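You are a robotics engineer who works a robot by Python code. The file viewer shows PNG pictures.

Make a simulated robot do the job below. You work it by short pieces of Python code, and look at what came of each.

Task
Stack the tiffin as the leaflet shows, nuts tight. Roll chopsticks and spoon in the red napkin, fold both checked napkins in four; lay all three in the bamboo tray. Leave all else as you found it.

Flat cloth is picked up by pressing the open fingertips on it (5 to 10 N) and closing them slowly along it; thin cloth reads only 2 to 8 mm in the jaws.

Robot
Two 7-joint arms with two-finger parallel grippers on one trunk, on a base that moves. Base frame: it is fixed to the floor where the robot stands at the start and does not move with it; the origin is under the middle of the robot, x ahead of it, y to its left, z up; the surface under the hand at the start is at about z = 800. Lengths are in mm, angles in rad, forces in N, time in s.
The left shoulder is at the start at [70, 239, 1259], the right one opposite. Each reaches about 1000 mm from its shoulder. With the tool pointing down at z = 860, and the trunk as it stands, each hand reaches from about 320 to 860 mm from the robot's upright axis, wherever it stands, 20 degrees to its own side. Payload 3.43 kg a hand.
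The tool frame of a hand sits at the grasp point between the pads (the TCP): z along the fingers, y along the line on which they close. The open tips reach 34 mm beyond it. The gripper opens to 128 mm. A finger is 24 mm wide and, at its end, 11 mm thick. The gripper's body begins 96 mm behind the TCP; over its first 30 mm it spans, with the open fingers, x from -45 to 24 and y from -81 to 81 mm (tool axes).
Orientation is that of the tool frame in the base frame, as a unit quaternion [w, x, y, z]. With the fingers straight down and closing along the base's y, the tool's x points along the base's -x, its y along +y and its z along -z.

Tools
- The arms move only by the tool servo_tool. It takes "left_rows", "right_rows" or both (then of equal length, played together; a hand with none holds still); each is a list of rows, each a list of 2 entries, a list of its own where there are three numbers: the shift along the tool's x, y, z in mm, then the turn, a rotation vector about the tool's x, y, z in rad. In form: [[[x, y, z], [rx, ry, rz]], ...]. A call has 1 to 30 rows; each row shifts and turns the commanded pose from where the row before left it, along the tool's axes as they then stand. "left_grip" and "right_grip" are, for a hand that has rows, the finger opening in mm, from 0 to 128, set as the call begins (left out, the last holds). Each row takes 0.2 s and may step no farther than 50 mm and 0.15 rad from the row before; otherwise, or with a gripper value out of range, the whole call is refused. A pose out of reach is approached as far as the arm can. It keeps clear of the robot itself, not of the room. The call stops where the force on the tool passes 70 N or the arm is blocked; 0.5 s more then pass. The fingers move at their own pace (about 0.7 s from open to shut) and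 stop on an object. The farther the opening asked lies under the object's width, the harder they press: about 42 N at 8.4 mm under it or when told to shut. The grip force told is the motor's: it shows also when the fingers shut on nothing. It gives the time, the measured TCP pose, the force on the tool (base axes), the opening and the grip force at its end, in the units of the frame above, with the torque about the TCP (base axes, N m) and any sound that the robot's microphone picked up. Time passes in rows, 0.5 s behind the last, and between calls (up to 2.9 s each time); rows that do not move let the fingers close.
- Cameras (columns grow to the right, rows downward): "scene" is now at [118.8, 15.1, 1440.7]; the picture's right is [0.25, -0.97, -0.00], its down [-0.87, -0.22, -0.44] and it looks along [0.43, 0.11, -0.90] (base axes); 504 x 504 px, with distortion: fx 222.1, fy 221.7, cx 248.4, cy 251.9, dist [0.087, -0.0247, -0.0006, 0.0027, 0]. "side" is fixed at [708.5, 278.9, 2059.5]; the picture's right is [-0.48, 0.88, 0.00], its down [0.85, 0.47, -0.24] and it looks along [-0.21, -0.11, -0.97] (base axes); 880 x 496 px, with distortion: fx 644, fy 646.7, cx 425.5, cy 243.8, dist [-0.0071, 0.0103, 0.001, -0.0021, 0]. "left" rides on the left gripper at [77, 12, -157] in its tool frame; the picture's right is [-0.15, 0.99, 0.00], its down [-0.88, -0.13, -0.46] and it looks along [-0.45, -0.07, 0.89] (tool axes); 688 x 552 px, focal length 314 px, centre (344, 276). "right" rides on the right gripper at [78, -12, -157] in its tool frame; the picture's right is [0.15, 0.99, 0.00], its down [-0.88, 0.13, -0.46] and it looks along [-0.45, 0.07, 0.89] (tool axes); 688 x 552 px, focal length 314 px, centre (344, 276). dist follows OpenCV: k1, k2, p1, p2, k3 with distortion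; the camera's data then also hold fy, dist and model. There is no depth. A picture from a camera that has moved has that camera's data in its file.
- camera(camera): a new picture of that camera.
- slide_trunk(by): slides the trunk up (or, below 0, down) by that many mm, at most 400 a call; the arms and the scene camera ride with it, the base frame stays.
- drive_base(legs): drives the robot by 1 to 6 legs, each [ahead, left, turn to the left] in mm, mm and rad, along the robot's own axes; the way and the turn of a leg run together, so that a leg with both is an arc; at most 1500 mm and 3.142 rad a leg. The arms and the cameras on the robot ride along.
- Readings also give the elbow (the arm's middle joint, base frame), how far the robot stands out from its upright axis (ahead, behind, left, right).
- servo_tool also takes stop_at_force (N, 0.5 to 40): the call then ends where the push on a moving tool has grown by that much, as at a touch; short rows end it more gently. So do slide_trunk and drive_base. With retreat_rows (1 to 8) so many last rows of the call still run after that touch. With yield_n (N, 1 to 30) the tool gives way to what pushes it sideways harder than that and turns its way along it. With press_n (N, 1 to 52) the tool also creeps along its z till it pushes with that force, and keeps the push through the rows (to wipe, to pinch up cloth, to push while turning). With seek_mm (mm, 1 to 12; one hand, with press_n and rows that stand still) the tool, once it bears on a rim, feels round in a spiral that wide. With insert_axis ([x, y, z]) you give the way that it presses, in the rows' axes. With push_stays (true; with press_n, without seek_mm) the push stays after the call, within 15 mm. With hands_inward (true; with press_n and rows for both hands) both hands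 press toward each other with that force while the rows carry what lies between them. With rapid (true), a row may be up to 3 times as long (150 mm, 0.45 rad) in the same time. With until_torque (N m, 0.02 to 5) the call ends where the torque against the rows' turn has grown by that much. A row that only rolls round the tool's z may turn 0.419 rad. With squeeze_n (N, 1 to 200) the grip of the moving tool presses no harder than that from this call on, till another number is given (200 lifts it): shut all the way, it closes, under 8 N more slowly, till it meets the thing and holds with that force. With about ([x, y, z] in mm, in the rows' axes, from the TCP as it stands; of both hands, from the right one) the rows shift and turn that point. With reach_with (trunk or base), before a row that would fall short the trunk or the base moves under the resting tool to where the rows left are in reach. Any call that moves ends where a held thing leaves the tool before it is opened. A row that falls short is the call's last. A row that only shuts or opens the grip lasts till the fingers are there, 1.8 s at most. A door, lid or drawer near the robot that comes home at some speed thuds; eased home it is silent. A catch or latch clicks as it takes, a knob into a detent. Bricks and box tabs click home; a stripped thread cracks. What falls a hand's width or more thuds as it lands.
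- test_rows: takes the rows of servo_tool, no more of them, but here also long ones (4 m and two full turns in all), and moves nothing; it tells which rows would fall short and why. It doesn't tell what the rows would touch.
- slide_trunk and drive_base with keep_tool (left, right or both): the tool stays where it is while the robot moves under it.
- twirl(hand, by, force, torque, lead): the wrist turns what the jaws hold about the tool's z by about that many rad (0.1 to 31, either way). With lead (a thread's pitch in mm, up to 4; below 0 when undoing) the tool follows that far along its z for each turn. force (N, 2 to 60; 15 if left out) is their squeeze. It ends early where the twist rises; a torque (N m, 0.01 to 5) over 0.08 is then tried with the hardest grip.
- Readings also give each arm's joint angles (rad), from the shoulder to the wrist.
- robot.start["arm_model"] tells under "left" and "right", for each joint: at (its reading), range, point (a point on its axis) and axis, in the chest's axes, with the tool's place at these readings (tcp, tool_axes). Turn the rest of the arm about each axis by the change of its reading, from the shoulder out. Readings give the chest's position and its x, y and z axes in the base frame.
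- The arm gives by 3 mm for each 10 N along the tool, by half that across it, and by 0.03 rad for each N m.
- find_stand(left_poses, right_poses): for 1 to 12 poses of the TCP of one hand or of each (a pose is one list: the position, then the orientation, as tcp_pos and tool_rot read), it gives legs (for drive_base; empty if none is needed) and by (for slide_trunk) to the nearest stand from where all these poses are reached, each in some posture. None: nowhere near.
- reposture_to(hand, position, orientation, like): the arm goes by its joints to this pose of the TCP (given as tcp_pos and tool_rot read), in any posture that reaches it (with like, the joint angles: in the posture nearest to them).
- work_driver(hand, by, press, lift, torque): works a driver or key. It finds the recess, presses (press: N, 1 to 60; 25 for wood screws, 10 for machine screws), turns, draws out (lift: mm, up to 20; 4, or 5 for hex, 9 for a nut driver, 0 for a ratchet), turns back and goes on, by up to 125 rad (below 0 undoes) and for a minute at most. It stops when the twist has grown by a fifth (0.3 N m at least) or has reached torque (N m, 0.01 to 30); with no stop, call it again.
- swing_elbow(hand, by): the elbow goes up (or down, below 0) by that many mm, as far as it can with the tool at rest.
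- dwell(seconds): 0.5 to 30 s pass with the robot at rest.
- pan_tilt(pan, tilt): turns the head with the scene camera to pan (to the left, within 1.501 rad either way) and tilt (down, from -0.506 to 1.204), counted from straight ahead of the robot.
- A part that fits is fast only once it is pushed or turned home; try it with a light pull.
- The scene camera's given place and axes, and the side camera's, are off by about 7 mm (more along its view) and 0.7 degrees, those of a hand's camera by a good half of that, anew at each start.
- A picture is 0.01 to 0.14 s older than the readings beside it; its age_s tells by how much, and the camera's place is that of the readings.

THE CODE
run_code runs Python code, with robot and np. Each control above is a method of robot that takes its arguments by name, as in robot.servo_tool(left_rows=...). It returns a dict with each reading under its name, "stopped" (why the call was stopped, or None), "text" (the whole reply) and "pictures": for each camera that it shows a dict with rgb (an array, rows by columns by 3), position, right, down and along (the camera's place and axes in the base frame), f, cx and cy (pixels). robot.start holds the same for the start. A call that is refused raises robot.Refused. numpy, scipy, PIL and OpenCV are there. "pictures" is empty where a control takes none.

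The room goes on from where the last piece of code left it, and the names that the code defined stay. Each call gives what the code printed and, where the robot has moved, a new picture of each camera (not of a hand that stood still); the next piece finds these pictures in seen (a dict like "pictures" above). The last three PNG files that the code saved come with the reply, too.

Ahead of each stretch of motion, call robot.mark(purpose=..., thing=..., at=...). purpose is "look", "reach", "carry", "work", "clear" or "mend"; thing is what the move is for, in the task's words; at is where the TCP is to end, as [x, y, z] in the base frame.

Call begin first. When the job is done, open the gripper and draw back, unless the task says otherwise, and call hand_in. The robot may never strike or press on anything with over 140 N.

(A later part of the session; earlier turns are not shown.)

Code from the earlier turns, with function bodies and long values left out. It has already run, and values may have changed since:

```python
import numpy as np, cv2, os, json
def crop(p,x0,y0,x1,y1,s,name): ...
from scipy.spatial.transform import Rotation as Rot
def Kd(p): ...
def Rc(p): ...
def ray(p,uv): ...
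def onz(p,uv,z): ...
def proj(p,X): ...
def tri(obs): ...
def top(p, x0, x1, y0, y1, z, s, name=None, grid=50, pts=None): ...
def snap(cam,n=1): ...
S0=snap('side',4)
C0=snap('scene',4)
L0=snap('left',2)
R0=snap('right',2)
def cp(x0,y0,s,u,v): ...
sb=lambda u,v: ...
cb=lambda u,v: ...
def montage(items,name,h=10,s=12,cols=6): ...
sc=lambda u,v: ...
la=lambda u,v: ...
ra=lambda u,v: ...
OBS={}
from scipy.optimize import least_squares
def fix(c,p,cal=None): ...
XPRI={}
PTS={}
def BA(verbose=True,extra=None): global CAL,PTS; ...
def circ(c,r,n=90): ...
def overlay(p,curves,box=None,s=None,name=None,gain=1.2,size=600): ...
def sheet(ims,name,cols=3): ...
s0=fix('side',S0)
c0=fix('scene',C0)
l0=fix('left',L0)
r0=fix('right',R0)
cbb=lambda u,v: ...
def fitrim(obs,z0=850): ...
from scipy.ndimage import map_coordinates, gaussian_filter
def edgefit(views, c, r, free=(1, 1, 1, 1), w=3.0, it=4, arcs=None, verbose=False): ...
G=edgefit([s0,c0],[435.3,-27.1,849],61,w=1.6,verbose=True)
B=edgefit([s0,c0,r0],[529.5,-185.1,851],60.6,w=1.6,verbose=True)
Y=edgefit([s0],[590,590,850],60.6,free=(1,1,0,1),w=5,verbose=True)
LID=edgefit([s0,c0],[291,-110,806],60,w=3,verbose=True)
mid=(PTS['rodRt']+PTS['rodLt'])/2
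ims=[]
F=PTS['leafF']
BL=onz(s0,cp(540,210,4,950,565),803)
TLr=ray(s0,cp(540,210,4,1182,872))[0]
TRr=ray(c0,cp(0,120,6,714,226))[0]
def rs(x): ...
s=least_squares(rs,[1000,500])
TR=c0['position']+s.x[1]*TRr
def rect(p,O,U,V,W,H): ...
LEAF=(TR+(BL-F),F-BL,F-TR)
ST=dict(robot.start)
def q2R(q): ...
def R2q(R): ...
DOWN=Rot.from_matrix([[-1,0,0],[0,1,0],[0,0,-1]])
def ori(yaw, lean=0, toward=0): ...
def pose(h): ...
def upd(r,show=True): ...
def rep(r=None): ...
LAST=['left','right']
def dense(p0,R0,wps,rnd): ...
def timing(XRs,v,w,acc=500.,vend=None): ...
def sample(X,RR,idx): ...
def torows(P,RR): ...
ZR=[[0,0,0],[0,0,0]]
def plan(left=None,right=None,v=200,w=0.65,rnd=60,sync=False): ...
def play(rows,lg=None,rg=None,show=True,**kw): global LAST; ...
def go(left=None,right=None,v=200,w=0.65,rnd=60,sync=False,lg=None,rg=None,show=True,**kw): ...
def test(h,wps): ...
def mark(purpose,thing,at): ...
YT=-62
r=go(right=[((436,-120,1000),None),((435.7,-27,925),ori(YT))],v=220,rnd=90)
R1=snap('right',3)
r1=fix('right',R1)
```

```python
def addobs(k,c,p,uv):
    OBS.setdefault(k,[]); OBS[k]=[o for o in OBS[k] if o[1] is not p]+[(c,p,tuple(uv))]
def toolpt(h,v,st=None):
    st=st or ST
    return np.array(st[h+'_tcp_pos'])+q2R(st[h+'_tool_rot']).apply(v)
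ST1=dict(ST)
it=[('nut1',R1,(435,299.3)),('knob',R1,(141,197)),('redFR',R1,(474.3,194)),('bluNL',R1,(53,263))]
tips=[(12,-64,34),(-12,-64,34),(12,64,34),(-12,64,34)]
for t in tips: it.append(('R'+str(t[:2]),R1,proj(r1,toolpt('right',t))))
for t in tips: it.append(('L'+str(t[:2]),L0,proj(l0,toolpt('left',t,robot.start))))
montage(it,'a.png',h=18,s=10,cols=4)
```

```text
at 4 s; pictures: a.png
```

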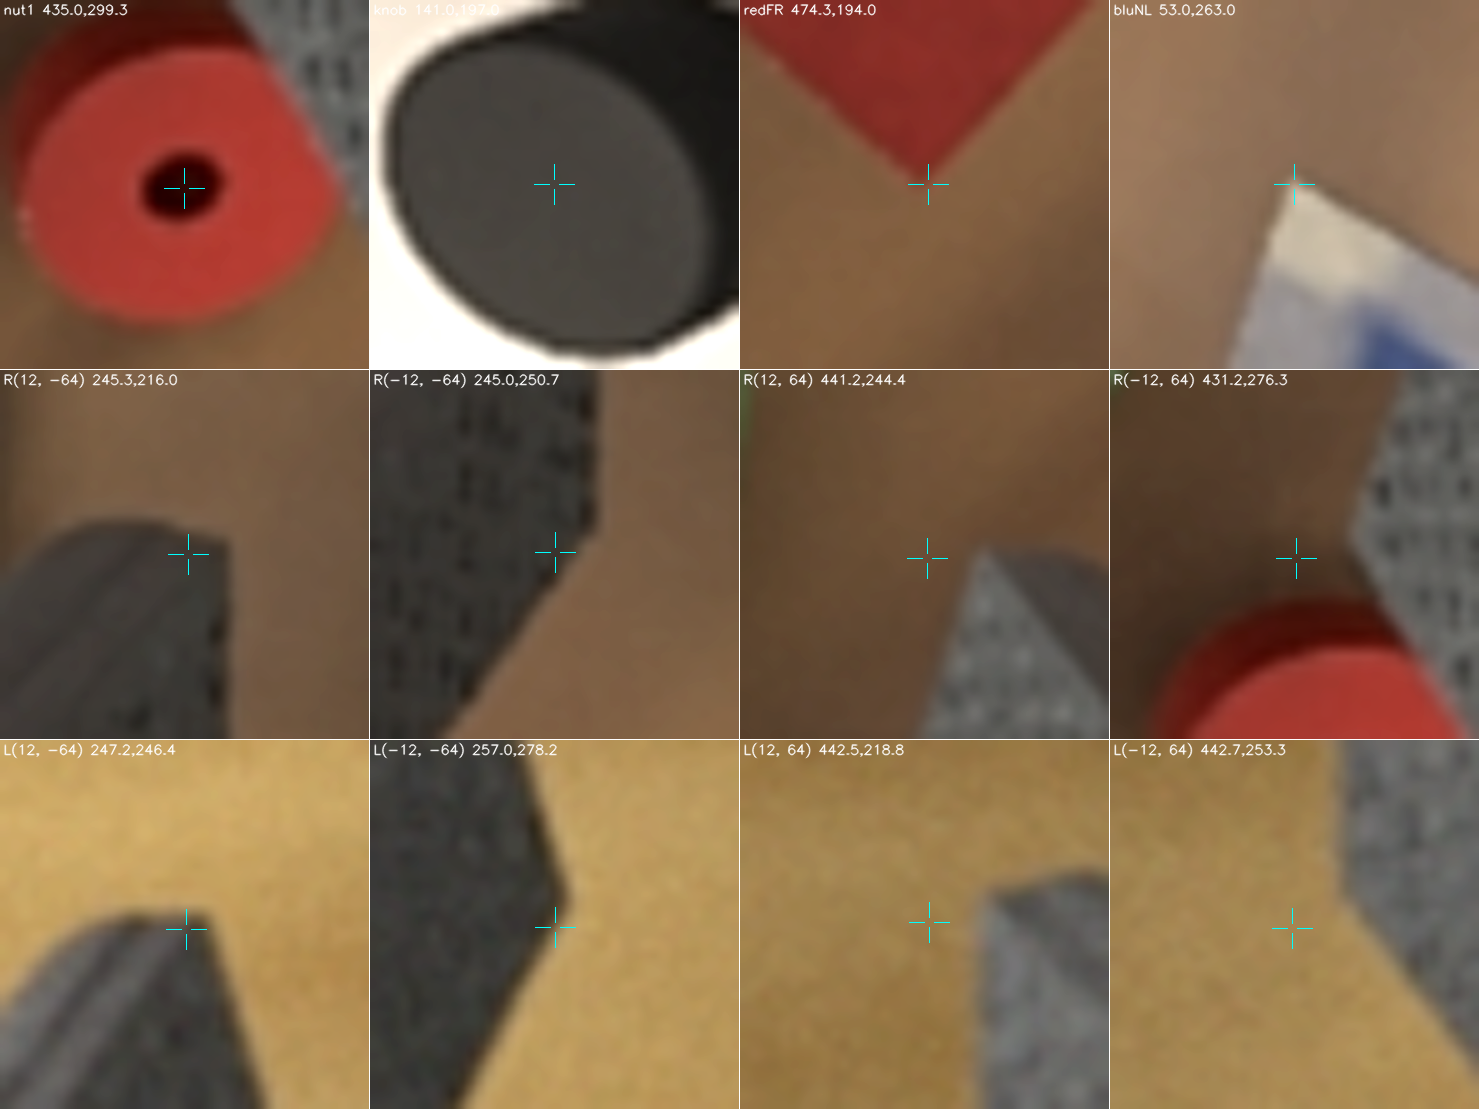

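```python
addobs('nut1','right',R1,(434.7,299.2));addobs('knob','right',R1,(140.1,198.6));addobs('redFR','right',R1,(474,193.7));addobs('bluNL','right',R1,(52.9,262.5))
for t,uv in zip(tips,[(249.6,214.7),(249.2,248.5),(446.9,243.4),(436.6,274.5)]):
    k='R'+str(t[:2]);OBS[k]=[('right',R1,uv)];XPRI[k]=(toolpt('right',t,ST1),[.2,.2,.4])
for t,uv in zip(tips,[(249.4,244.8),(258.4,275.8),(447.8,216.0),(447.4,250.0)]):
    k='L'+str(t[:2]);OBS[k]=[('left',L0,uv)];XPRI[k]=(toolpt('left',t,robot.start),[.2,.2,.4])
BA()
s0=fix('side',S0);c0=fix('scene',C0);l0=fix('left',L0);r0=fix('right',R0);r1=fix('right',R1)
G=edgefit([s0,r1],G[:3]+[1.5,1,-2],60,w=2,verbose=True);print(G)
LID=edgefit([s0,c0,r1],LID[:3]+[2,1,0],60,w=3,verbose=True,arcs=[None,None,[(60,300)]]);print(LID)
sheet([overlay(p,[circ(G[:3],G[3]),circ(G[:3],G[3]-3)],size=700) for p in (r1,s0)],'a.png',2)
```

```text
side [-0.7  0.9  4.4] [ 0.25 -0.32  0.08]
scene [ 1.1 -1.6  6.8] [-0.22  0.45  0.12]
left [-1.9  1.2 -1.7] [-0.   -0.13  0.15]
right [-2.9  1.6 -2. ] [-0.15  0.04 -0.23]
nut1 [560.6 -44.1 813.8] si[0.1 0.1] le[ 0.1 -0.1] ri[ 0.1 -0.2] sc[-0.   0.1] ri[-0.1  0.6]
nut2 [ 852.9 -173.3  813. ] si[0.1 0. ] le[0.  0.2] sc[0.3 0.3]
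c2 [651.9 -43.8 801.7] si[-0.2  0.1] le[-0.  -0.1] ri[ 0.2 -0.2] sc[-0.2 -0.1]
redFR [519.8  53.5 799.6] si[0.1 0.1] le[-0.2 -0.2] sc[-0.1  0.4] ri[0.4 0.4]
redFL [514.3 353.9 801.8] le[0.2 0. ] sc[0.4 0.2]
redNR [215.8  53.1 800.3] si[ 0.  -0.1] sc[-0.  -0.2]
redNL [211.  353.4 800.3] si[-0.2 -0. ] sc[-0.4 -0.1]
bluNL [ 233.2 -246.6  798.4] si[ 0.1 -0.1] ri[-0. -0.] sc[-0.1 -0.5] ri[-0.2  0.1]
bluFR [ 571.  -602.3  799.8] si[ 0.  -0.1] ri[0.2 0.1] sc[ 0.1 -0.1]
leafB [502.1 400.5 800.7] le[ 0.1 -0. ] sc[0.2 0. ]
leafF [308.7 397.  801.4] si[-0.2  0.1] sc[-0.5  0.1]
knob [ 291.  -114.8  826.6] si[ 0.1 -0. ] sc[ 0.1 -0. ] ri[0.1 0. ]
hole1 [272.7 392.6 804.3] si[ 0.1 -0. ] sc[ 0.2 -0.1]
rodRt [ 735.9 -185.9  995.7] si[0. 0.] sc[0.1 0. ]
rodLt [717.4 -51.3 995.4] si[-0. -0.] sc[-0. -0.]
R(12, -64) [373.7 -45.7 890.6] ri[ 0.2 -0.7]
R(-12, -64) [385.  -66.8 890.5] ri[0.1 0.3]
R(12, 64) [486.6  14.7 890.7] ri[-0.5 -0.6]
R(-12, 64) [497.9  -6.4 890.7] ri[-0.6  0.3]
L(12, -64) [605.8 214.4 937.2] le[-0.3 -0.7]
L(-12, -64) [629.8 214.3 937.2] le[0.6 0.5]
L(12, 64) [605.8 342.4 937.5] le[-0.6 -0.2]
L(-12, 64) [629.8 342.4 937.4] le[-0.2  0.8]
213 0.2
[436.94569309 -29.1404547  849.67724459  60.03797015]
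321 0.26
[ 291.46691943 -114.9632861   805.16633951   60.23949208]
at 4 s; pictures: a.png
```

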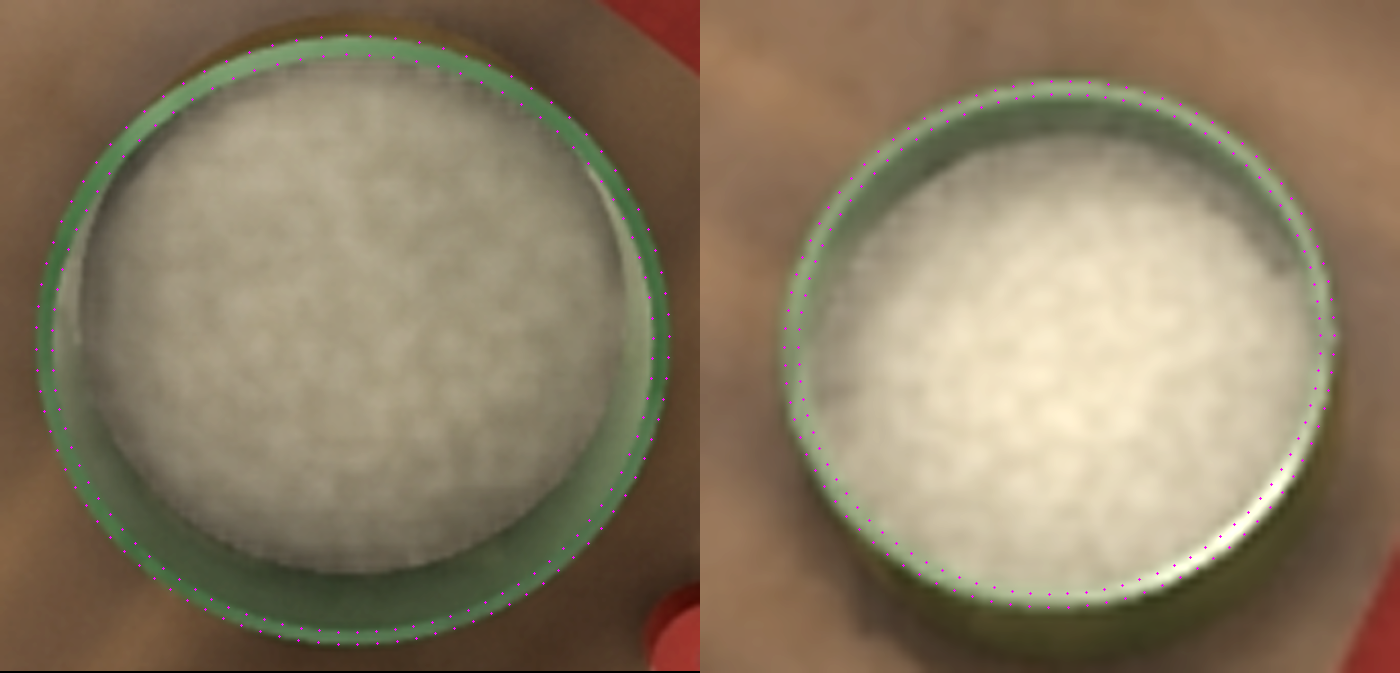

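```python
mark('reach','green tier',(436.9,-29.1,860))
r=go(right=[((436.9,-29.1,900),ori(YT)),((436.9,-29.1,860),ori(YT))],v=100,rnd=10)
if not r['stopped'] and abs(r['right_ft_force'][2])<5:
    r=play({'right':[ZR]},rg=100,squeeze_n=30)
```

```text
t=5.8 stop=None
 right p=[436.3, -29.0, 860.6] yaw=-61.8 z=[ 0.002 -0.001 -1.   ] F=[0.6, 0.1, 0.1] T=[-0.01, 0.1, 0.01] w=128.0 gf=0.1 elb=[443.0, -367.0, 1088.0]
t=7.5 stop=None
 right p=[436.1, -29.2, 860.9] yaw=-62.3 z=[-0.001 -0.002 -1.   ] F=[-0.1, 0.6, -0.1] T=[0.12, 0.11, 0.03] w=119.2 gf=24.6 elb=[443.0, -367.0, 1088.0]
at 7 s; pictures: scene, right, side
```

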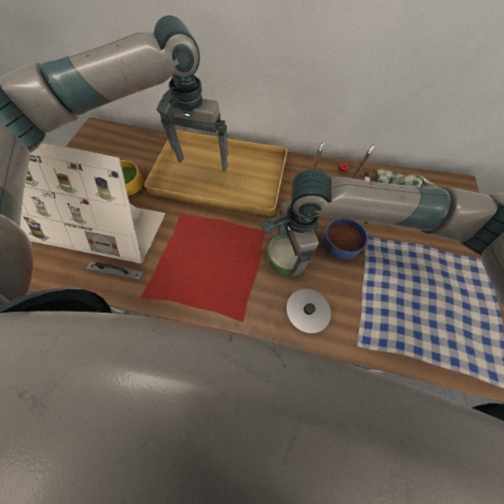

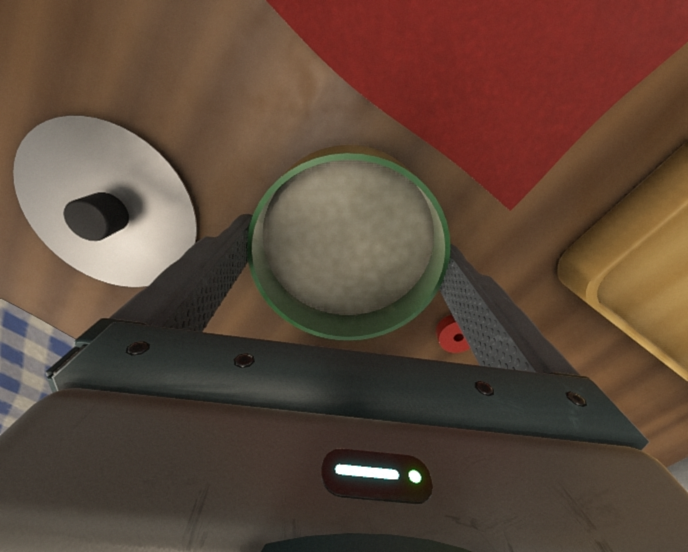

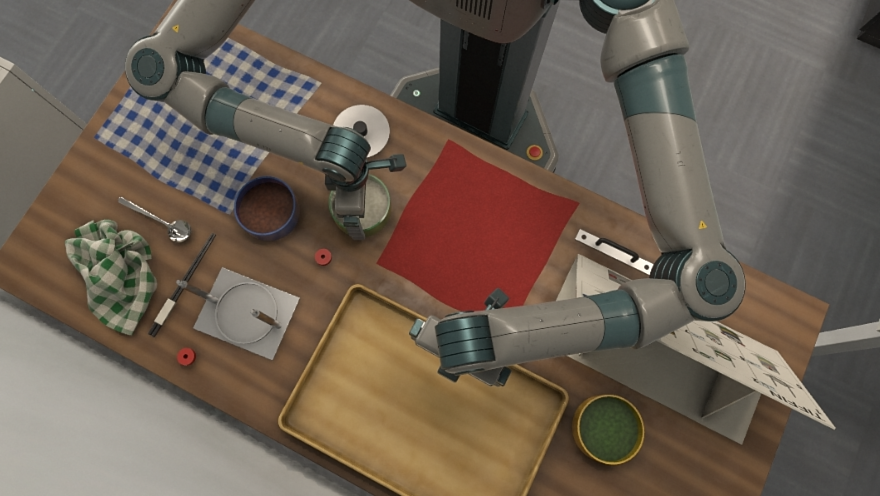

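```python
R2=snap('right',3);ST2=dict(ST);r2=fix('right',R2)
def intool(h,X,st=None):
    st=st or ST
    return q2R(st[h+'_tool_rot']).inv().apply(np.array(X)-st[h+'_tcp_pos'])
G2=edgefit([r2],G[:3],60,free=(1,1,1,0),w=2,verbose=True);print(G2,intool('right',G2[:3]))
mid=(PTS['rodRt']+PTS['rodLt'])/2;print(mid)
mark('carry','green tier',(mid[0],mid[1],864))
r=go(right=[((436.5,-29.2,930),None),((590,-80,1072),None),((mid[0],mid[1],1072),ori(YT))],v=180,rnd=80)
R3=snap('right',3);ST3=dict(ST);r3=fix('right',R3);S3=snap('side',2)
overlay(r3,[circ(toolpt('right',intool('right',G2[:3],ST2)),60),circ(PTS['rodLt'],4,12),circ(PTS['rodRt'],4,12),circ(PTS['rodLt']-[0,0,25],6,12),circ([mid[0],mid[1],807],60),[PTS['c2']],[PTS['nut2']],[PTS['nut1']]],box=(0,0,688,400),s=2.4,name='a.png')
```

```text
116 0.1
[436.29112709 -29.11546694 849.7226488   60.        ] [-2.58172152e-03  2.27642633e-01  1.11769865e+01]
[ 726.6540274  -118.62860608  995.54967262]
t=10.8 stop=None
 right p=[727.2, -118.8, 1072.4] yaw=-62.3 z=[-0.001 -0.002 -1.   ] F=[0.0, -0.2, -3.0] T=[0.01, -0.01, 0.0] w=119.2 gf=25.6 elb=[484.0, -355.0, 1260.0]
at 11 s; pictures: scene, right, side, a.png
```

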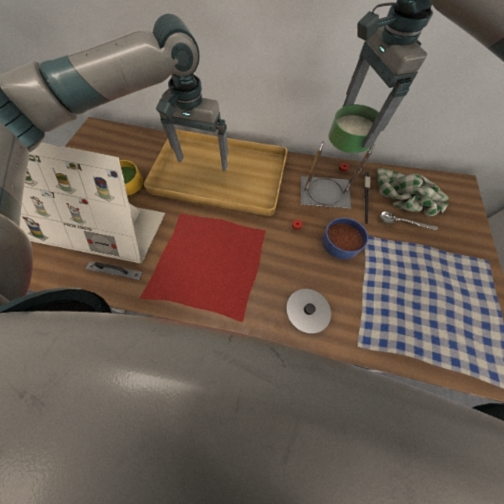

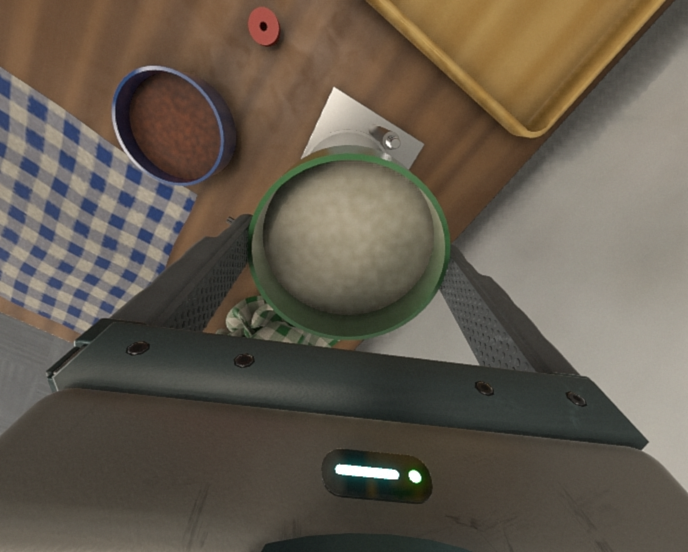

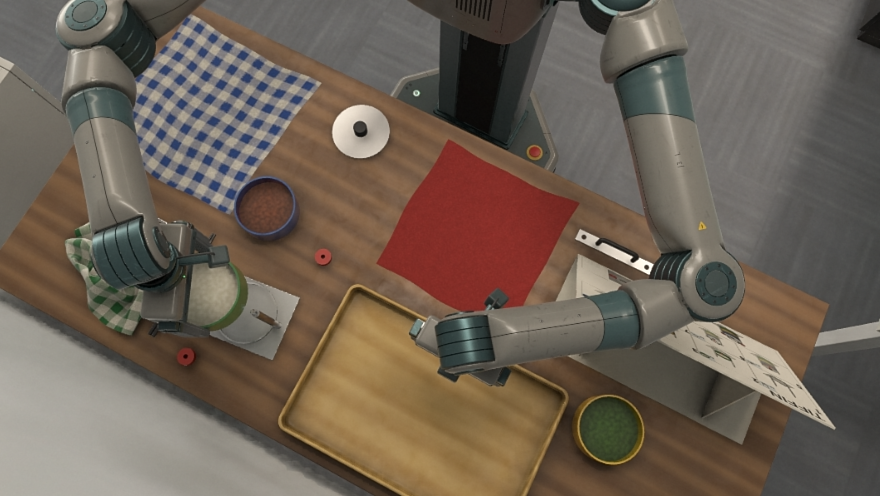

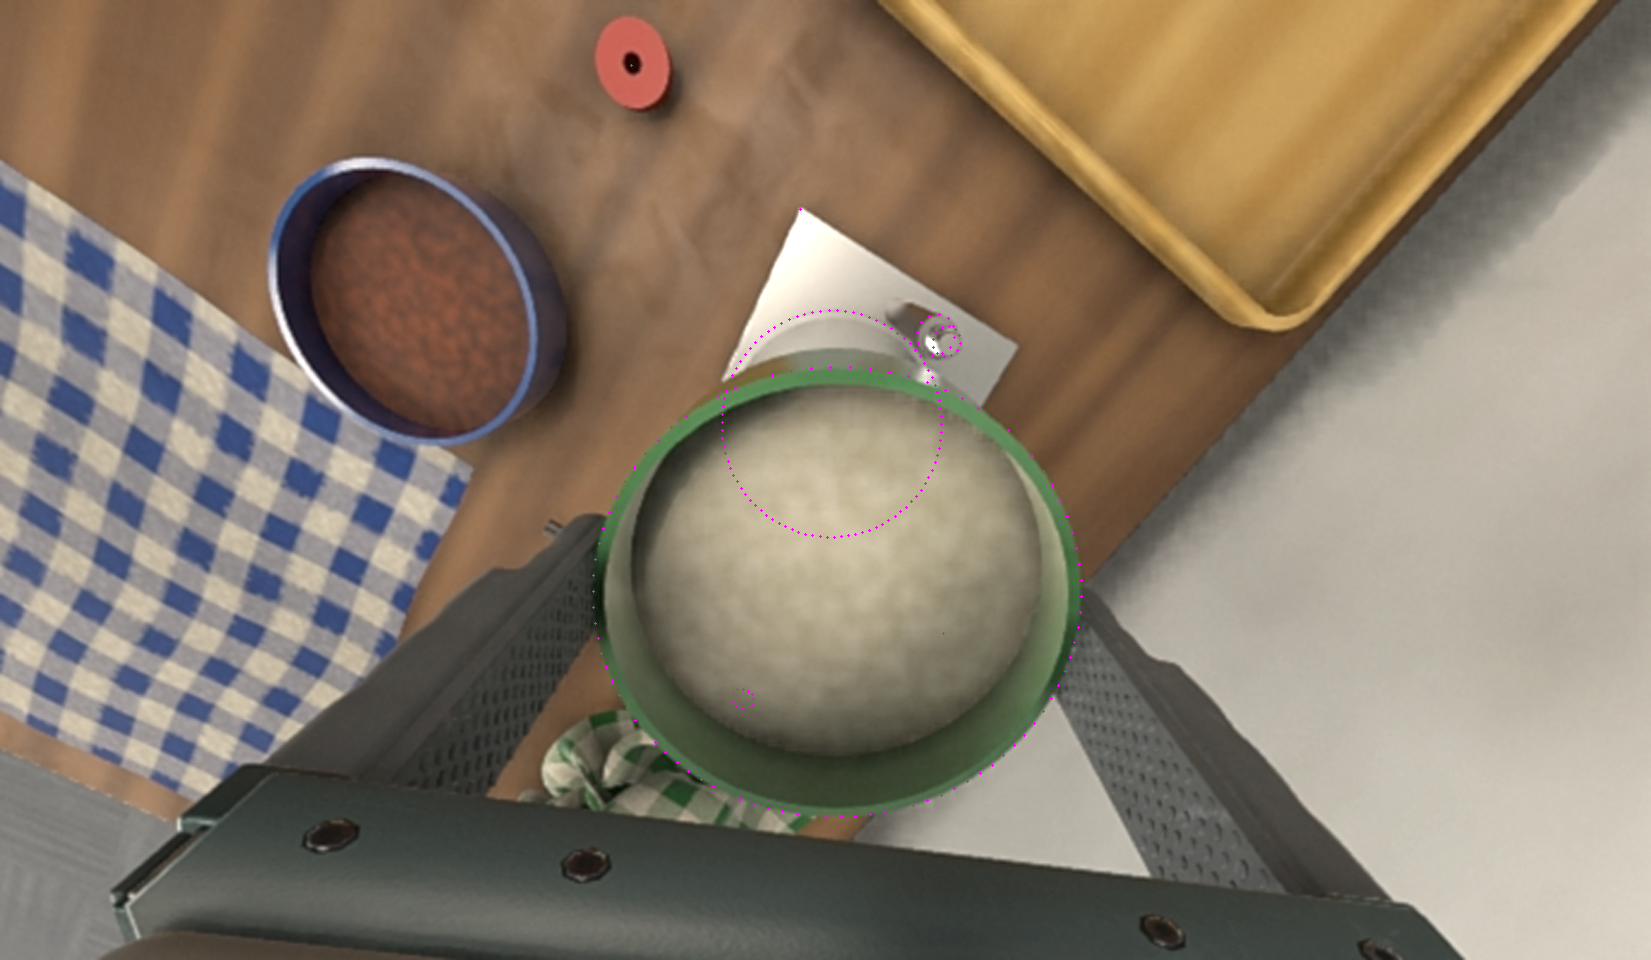

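```python
it=[(k,R3,proj(r3,PTS[k])) for k in('nut1','c2','rodLt')]+[('c3',R3,(424,143.5)),('rodLt',S0,proj(s0,PTS['rodLt'])),('rodRt',S0,proj(s0,PTS['rodRt'])),('c3',S0,sb(862,840)),('c1',S0,sb(458,95)),('c4',S0,sb(225,585))]
montage(it,'a.png',h=14,s=14,cols=3)
```

```text
at 11 s; pictures: a.png
```

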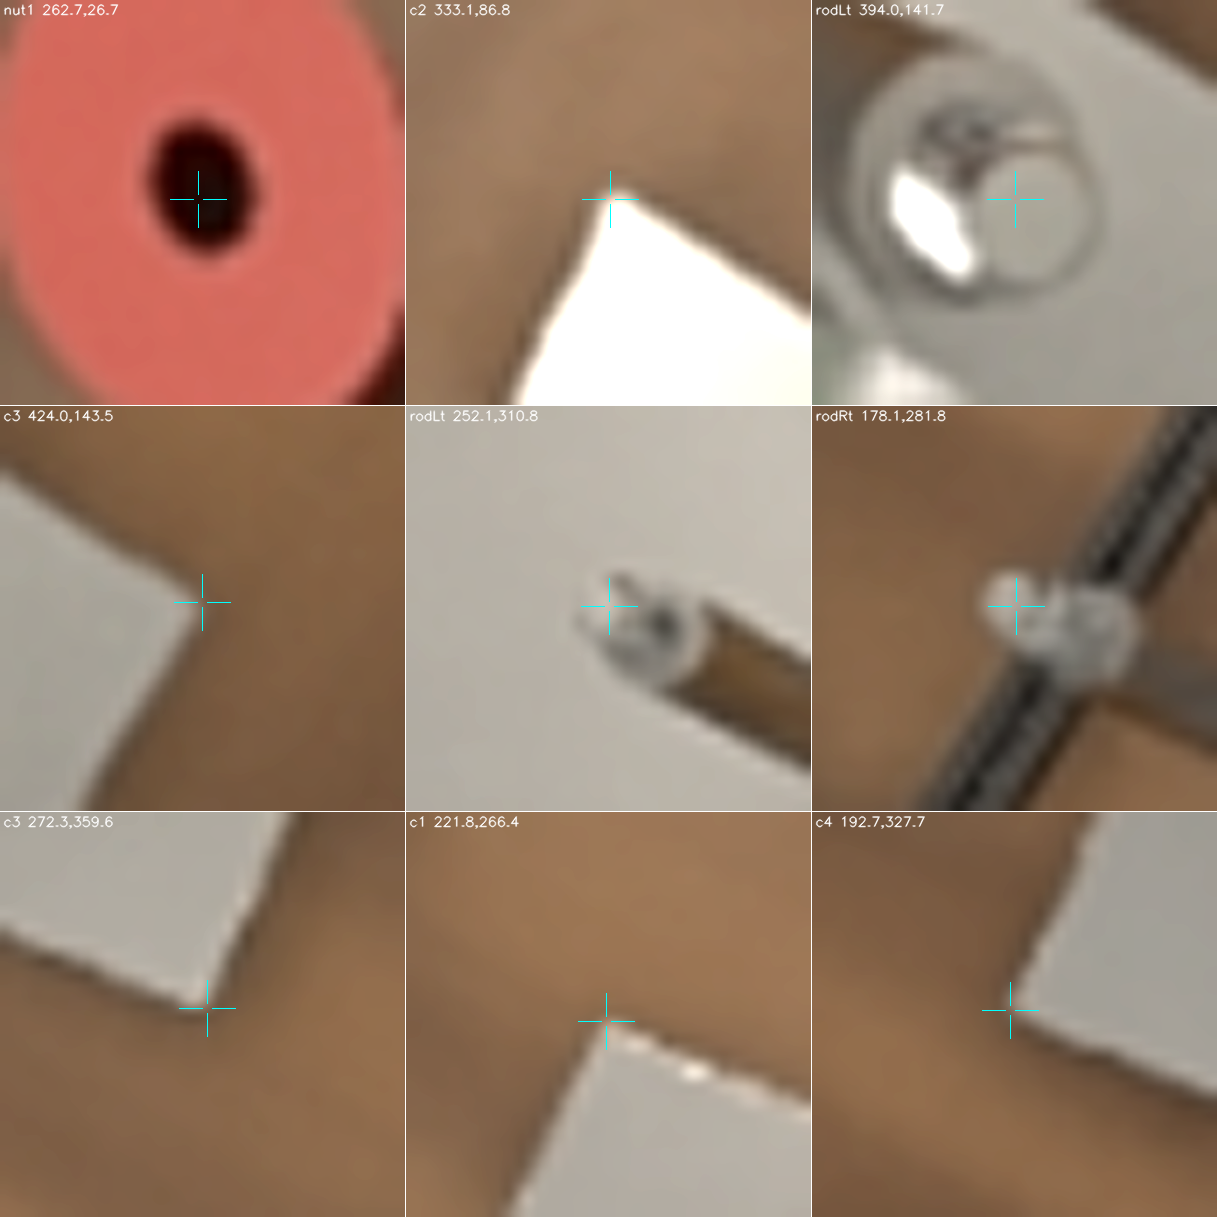

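```python
addobs('nut1','right',R3,(263.0,25.9));addobs('c2','right',R3,(333.2,86.2));addobs('rodLt','right',R3,(395.2,143.2))
addobs('rodRt','side',S0,(177.8,281.5));addobs('rodLt','side',S0,(252.0,310.9))
OBS['c3']=[('side',S0,(272.3,359.6)),('right',R3,(424,143.5))]
BA(verbose=['nut1','c2','c3','rodLt','rodRt','nut2'])
def refix():
    global s0,c0,l0,r0,r1,r2,r3
    s0=fix('side',S0);c0=fix('scene',C0);l0=fix('left',L0);r0=fix('right',R0);r1=fix('right',R1);r2=fix('right',R2);r3=fix('right',R3)
refix()
mid=(PTS['rodRt']+PTS['rodLt'])/2;d=PTS['rodLt']-PTS['rodRt'];print(mid,np.linalg.norm(d),np.degrees(np.arctan2(d[1],d[0])))
cs=np.array([onz(s0,sb(*a),802) for a in[(458,95),(1082,343),(862,840),(225,585)]]);print(cs,cs.mean(0))
G3=edgefit([r3],toolpt('right',[0,0,11.2]),60,free=(1,1,1,0),w=2,verbose=True);print(G3,intool('right',G3[:3]))
B=edgefit([s0,r3],B[:3]+[1.5,-2,0],60,free=(1,1,1,0),w=1.6,verbose=True);print(B)
sheet([overlay(p,[circ(B[:3],60)],size=500) for p in(s0,r3,r0)]+[overlay(p,[circ([mid[0],mid[1],806],58)],size=500) for p in(s0,r3,l0)],'a.png')
```

```text
side [-1.6  2.   3.8] [ 0.3  -0.28  0.06]
scene [ 1.6 -1.5  6.4] [-0.2   0.42  0.11]
left [-1.9  1.1 -1.7] [-0.01 -0.11  0.14]
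right [-3.   1.3 -2. ] [-0.24  0.05 -0.27]
nut1 [560.7 -43.9 814. ] si[0.2 0. ] le[ 0.1 -0.1] ri[ 0.1 -0.1] sc[-0.1  0. ] ri[0.1 0.5] ri[-0.2  0.2]
nut2 [ 853.2 -173.2  813.1] si[0.1 0. ] le[0.1 0.3] sc[0.3 0.3]
c2 [651.9 -43.6 802. ] si[-0.1  0. ] le[-0.1 -0.1] ri[ 0.1 -0.2] sc[-0.3 -0.1] ri[0.1 0.1]
rodRt [ 736.2 -186.4  995.8] sc[0.3 0. ] si[0.1 0.1]
rodLt [718.3 -51.5 995.1] sc[-0. -0.] ri[-0.2 -0.4] si[-0.2  0.1]
c3 [779.5 -26.  804.5] si[-0.  0.] ri[-0. -0.]
[ 727.27707243 -118.98474851  995.45468057] 136.0640267377806 97.5586132366095
[[ 673.64205471 -211.92104914  802.        ]
 [ 651.85089304  -43.31052007  802.        ]
 [ 779.59122061  -26.65239329  802.        ]
 [ 802.52364316 -194.84713716  802.        ]] [ 726.90195288 -119.18277491  802.        ]
116 0.11
[ 727.33147953 -118.89774344 1060.97256001   60.        ] [-0.13589049  0.09044019 11.42744852]
191 0.22
[ 532.34879052 -187.70963301  849.14596666   60.        ]
at 11 s; pictures: a.png
```

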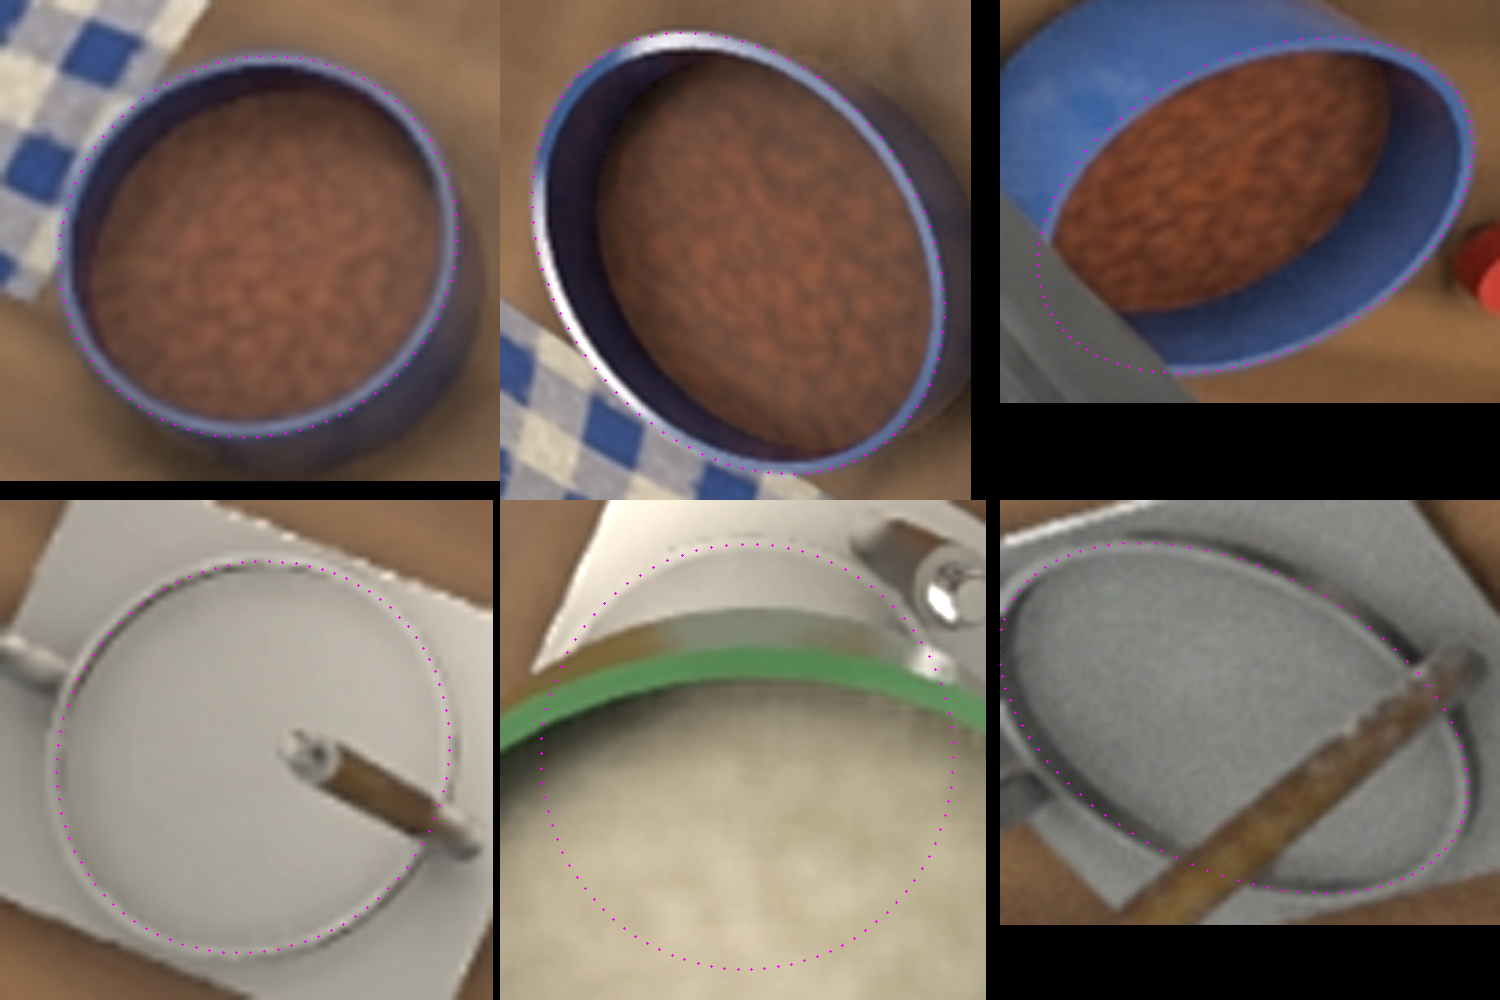

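```python
CX,CY=727.2,-119.0
def lower_in(h,yaw,zmid,zend,z1=1020,off=(0,0),f=6):
    x,y=CX+off[0],CY+off[1]
    r=go(**{h:[((x,y,z1),ori(yaw))]},v=40,stop_at_force=f)
    if r['stopped']: return r
    if zmid<z1:
        r=go(**{h:[((x,y,zmid),ori(yaw))]},v=100)
        if r['stopped']: return r
    return go(**{h:[((x,y,zend),ori(yaw))]},v=15,stop_at_force=f)
r=lower_in('right',YT,876,858)
print(r['text'][:300])
```

```text
t=13.4 stop=None
 right p=[727.2, -118.7, 1020.0] yaw=-61.8 z=[-0.002  0.001 -1.   ] F=[0.0, -0.5, -2.7] T=[0.09, -0.01, 0.0] w=119.2 gf=25.6 elb=[482.0, -357.0, 1228.0]
t=15.9 stop=None
 right p=[727.9, -118.5, 875.7] yaw=-61.8 z=[ 0.003  0.001 -1.   ] F=[0.4, 0.1, -2.3] T=[-0.02, 0.09, -0.01] w=119.2 gf=24.9 elb=[473.0, -346.0, 1155.0]
t=17.8 stop=stopped in row 7 (right hand): the force on the tool changed by as much as was asked; the commanded pose now lies on the row's line, as far along as the tool got
 right p=[728.0, -119.1, 866.2] yaw=-61.8 z=[-0.001 -0.002 -1.   ] F=[-0.1, -0.3, -1.8] T=[0.04, 0.04, 0.0] w=119.2 gf=25.1 elb=[472.0, -343.0, 1149.0]
clock: 17.8
left_tcp_pos: [617.9, 279.7, 970.8]
left_tool_rot: [-0.001, 0.0, 1.0, 0.0]
left_ft_force: [-0.2, -0.1, -0.1]
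left_ft_torque: [0.01, -0.03, -0.01]
left_grip_width: 128.0
left_grasp_force: 0.1
left_joint angles: [1.276, 0.794, -1.264, 1.745, 1.381, -1.696, 0.909]
left_elbow: [382.0, 523.0,
at 18 s; pictures: scene, right, side
```

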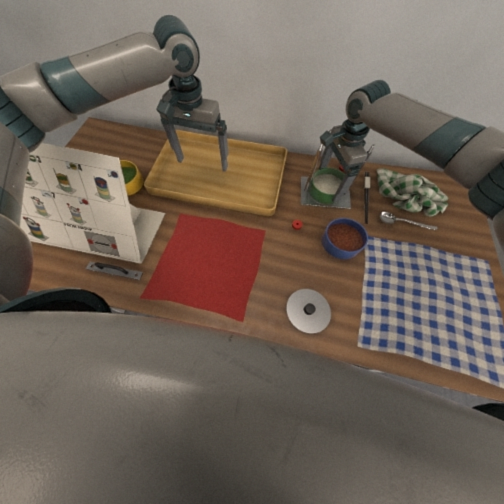

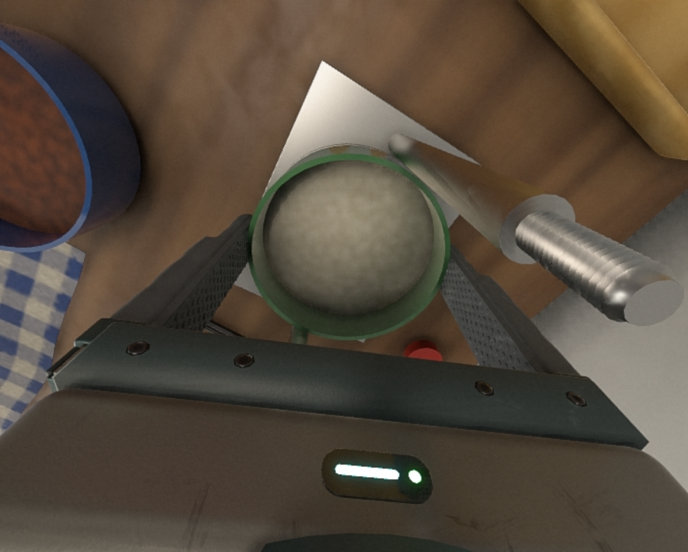

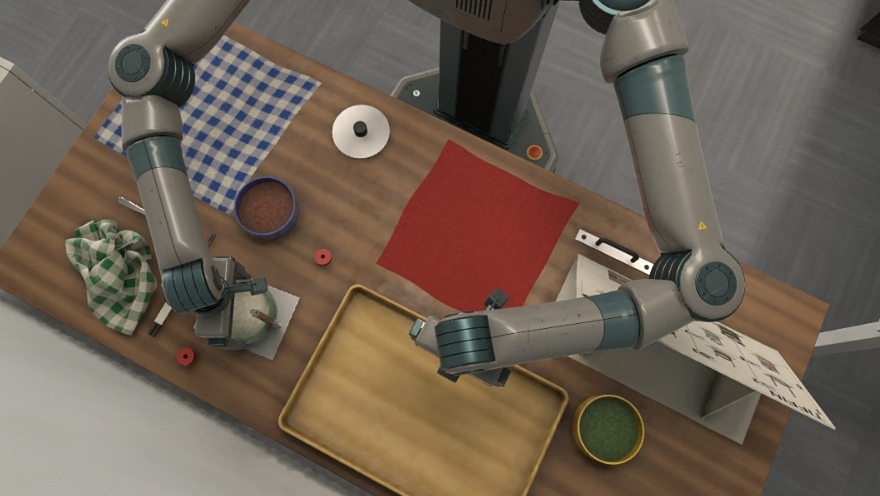

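```python
R4=snap('right',4);ST4=dict(ST);r4=fix('right',R4)
crop(R4,240,40,480,240,6,'a.png')
montage([('c2',R4,(322,60.5)),('rodLt',R4,(653,302))],'b.png',h=32,s=9,cols=2)
G4=edgefit([r4],toolpt('right',[0,0,11.2]),60,free=(1,1,1,0),w=2,verbose=True);print(G4,intool('right',G4[:3]))
print(proj(r4,PTS['c2']),proj(r4,PTS['rodLt']))
```

```text
108 0.14
[ 728.19369344 -119.04027697  854.7544474    60.        ] [-0.02696439  0.21859122 11.44522822]
[321.8273385   59.26334196] [649.37581907 296.07526295]
at 18 s; pictures: a.png, b.png
```

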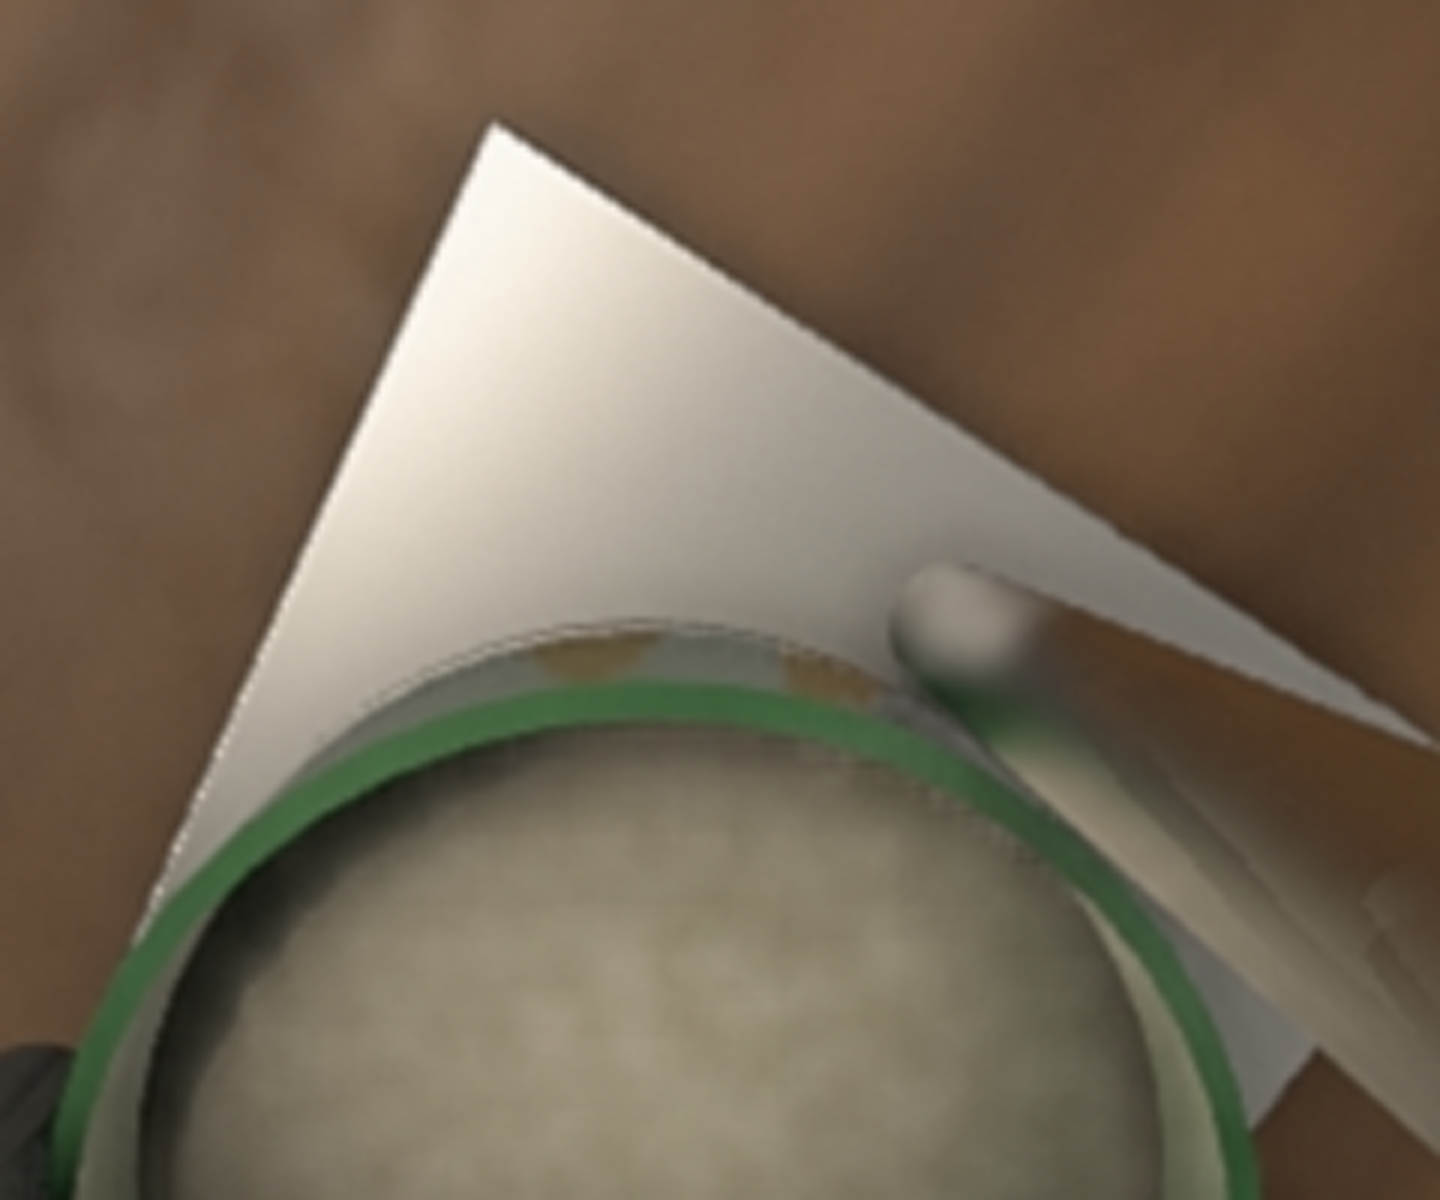

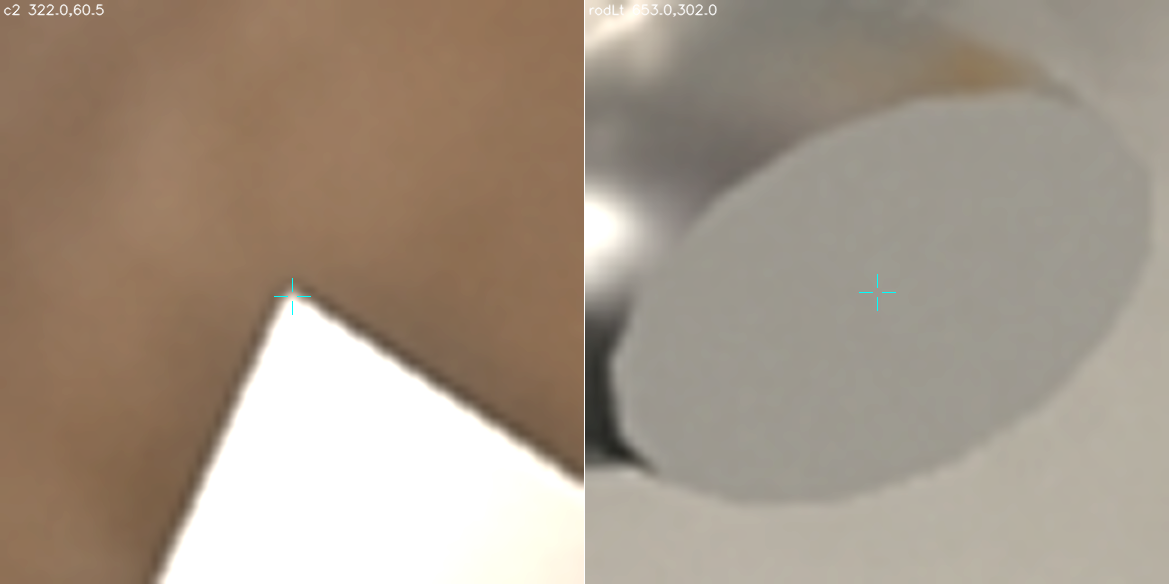

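```python
addobs('c2','right',R4,(321.9,59.9));addobs('rodLt','right',R4,(653.6,302.4))
BA(verbose=['nut1','c2','c3','rodLt','rodRt','nut2','redFR']);refix()
Y=edgefit([s0],[589,584,849.5],60,free=(1,1,0,0),w=1.5,verbose=True);print(Y)
mark('clear','green tier',(728,-119,1045))
r=play({'right':[ZR]},rg=128)
mark('reach','yellow tier',(Y[0],Y[1],860))
r=go(right=[((728,-119,1060),ori(YT)),((600,-300,1060),None),((500,-380,1010),ori(-40))],left=[((Y[0],Y[1],985),ori(YT))],v=200,rnd=25)
print(ST['left_joint angles'],ST['right_joint angles'])
```

```text
side [-1.8  1.4  3.6] [ 0.27 -0.28  0.06]
scene [ 1.7 -1.3  6.2] [-0.18  0.42  0.11]
left [-1.8  1.1 -1.8] [-0.03 -0.13  0.13]
right [-2.9  1.1 -2. ] [-0.28  0.04 -0.28]
nut1 [560.7 -44.  814.1] si[0.2 0. ] le[ 0.2 -0.1] ri[ 0.1 -0.1] sc[-0.1  0.1] ri[0.1 0.6] ri[-0.2  0.1]
nut2 [ 853.2 -173.3  813.3] si[0.1 0. ] le[0.1 0.3] sc[0.3 0.3]
c2 [652.1 -43.7 802.1] si[-0.2  0. ] le[-0.1 -0. ] ri[-0.  -0.2] sc[-0.3 -0.1] ri[0.2 0.2] ri[-0.1 -0.2]
redFR [519.9  53.3 799.5] si[0.1 0.1] le[-0.2 -0.2] sc[-0.1  0.5] ri[0.5 0.5]
rodRt [ 736.2 -186.6  996.1] sc[0.3 0. ] si[0.1 0.1]
rodLt [718.3 -51.6 995.8] sc[ 0.  -0.1] ri[-0.2 -0.2] si[-0.2  0.1] ri[ 0.1 -0.9]
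c3 [779.6 -26.2 804.6] si[ 0. -0.] ri[0. 0.]
72 0.31
[587.64524673 584.40757018 849.5         60.        ]
t=18.3 stop=None
 right p=[727.4, -118.8, 866.4] yaw=-61.8 z=[-0.001 -0.002 -1.   ] F=[0.5, -0.1, 0.1] T=[0.02, 0.09, 0.01] w=128.0 gf=0.0 elb=[472.0, -343.0, 1149.0]
t=22.8 stop=None
 left p=[586.7, 584.0, 985.8] yaw=-62.1 z=[ 0.  0. -1.] F=[-0.4, -0.3, -0.3] T=[0.07, -0.05, 0.0] w=128.0 gf=0.1 elb=[248.0, 628.0, 1216.0]
 right p=[499.3, -380.4, 1008.2] yaw=-40.4 z=[ 0.001  0.002 -1.   ] F=[0.6, -0.1, -0.5] T=[0.03, 0.1, -0.01] w=128.0 gf=0.1 elb=[260.0, -624.0, 1229.0]
[1.285, 1.206, -1.257, 1.452, 1.464, -1.602, -0.855] [1.382, 1.182, -1.372, 2.087, 1.52, -1.623, 1.602]
at 23 s; pictures: scene, right, left, side
```

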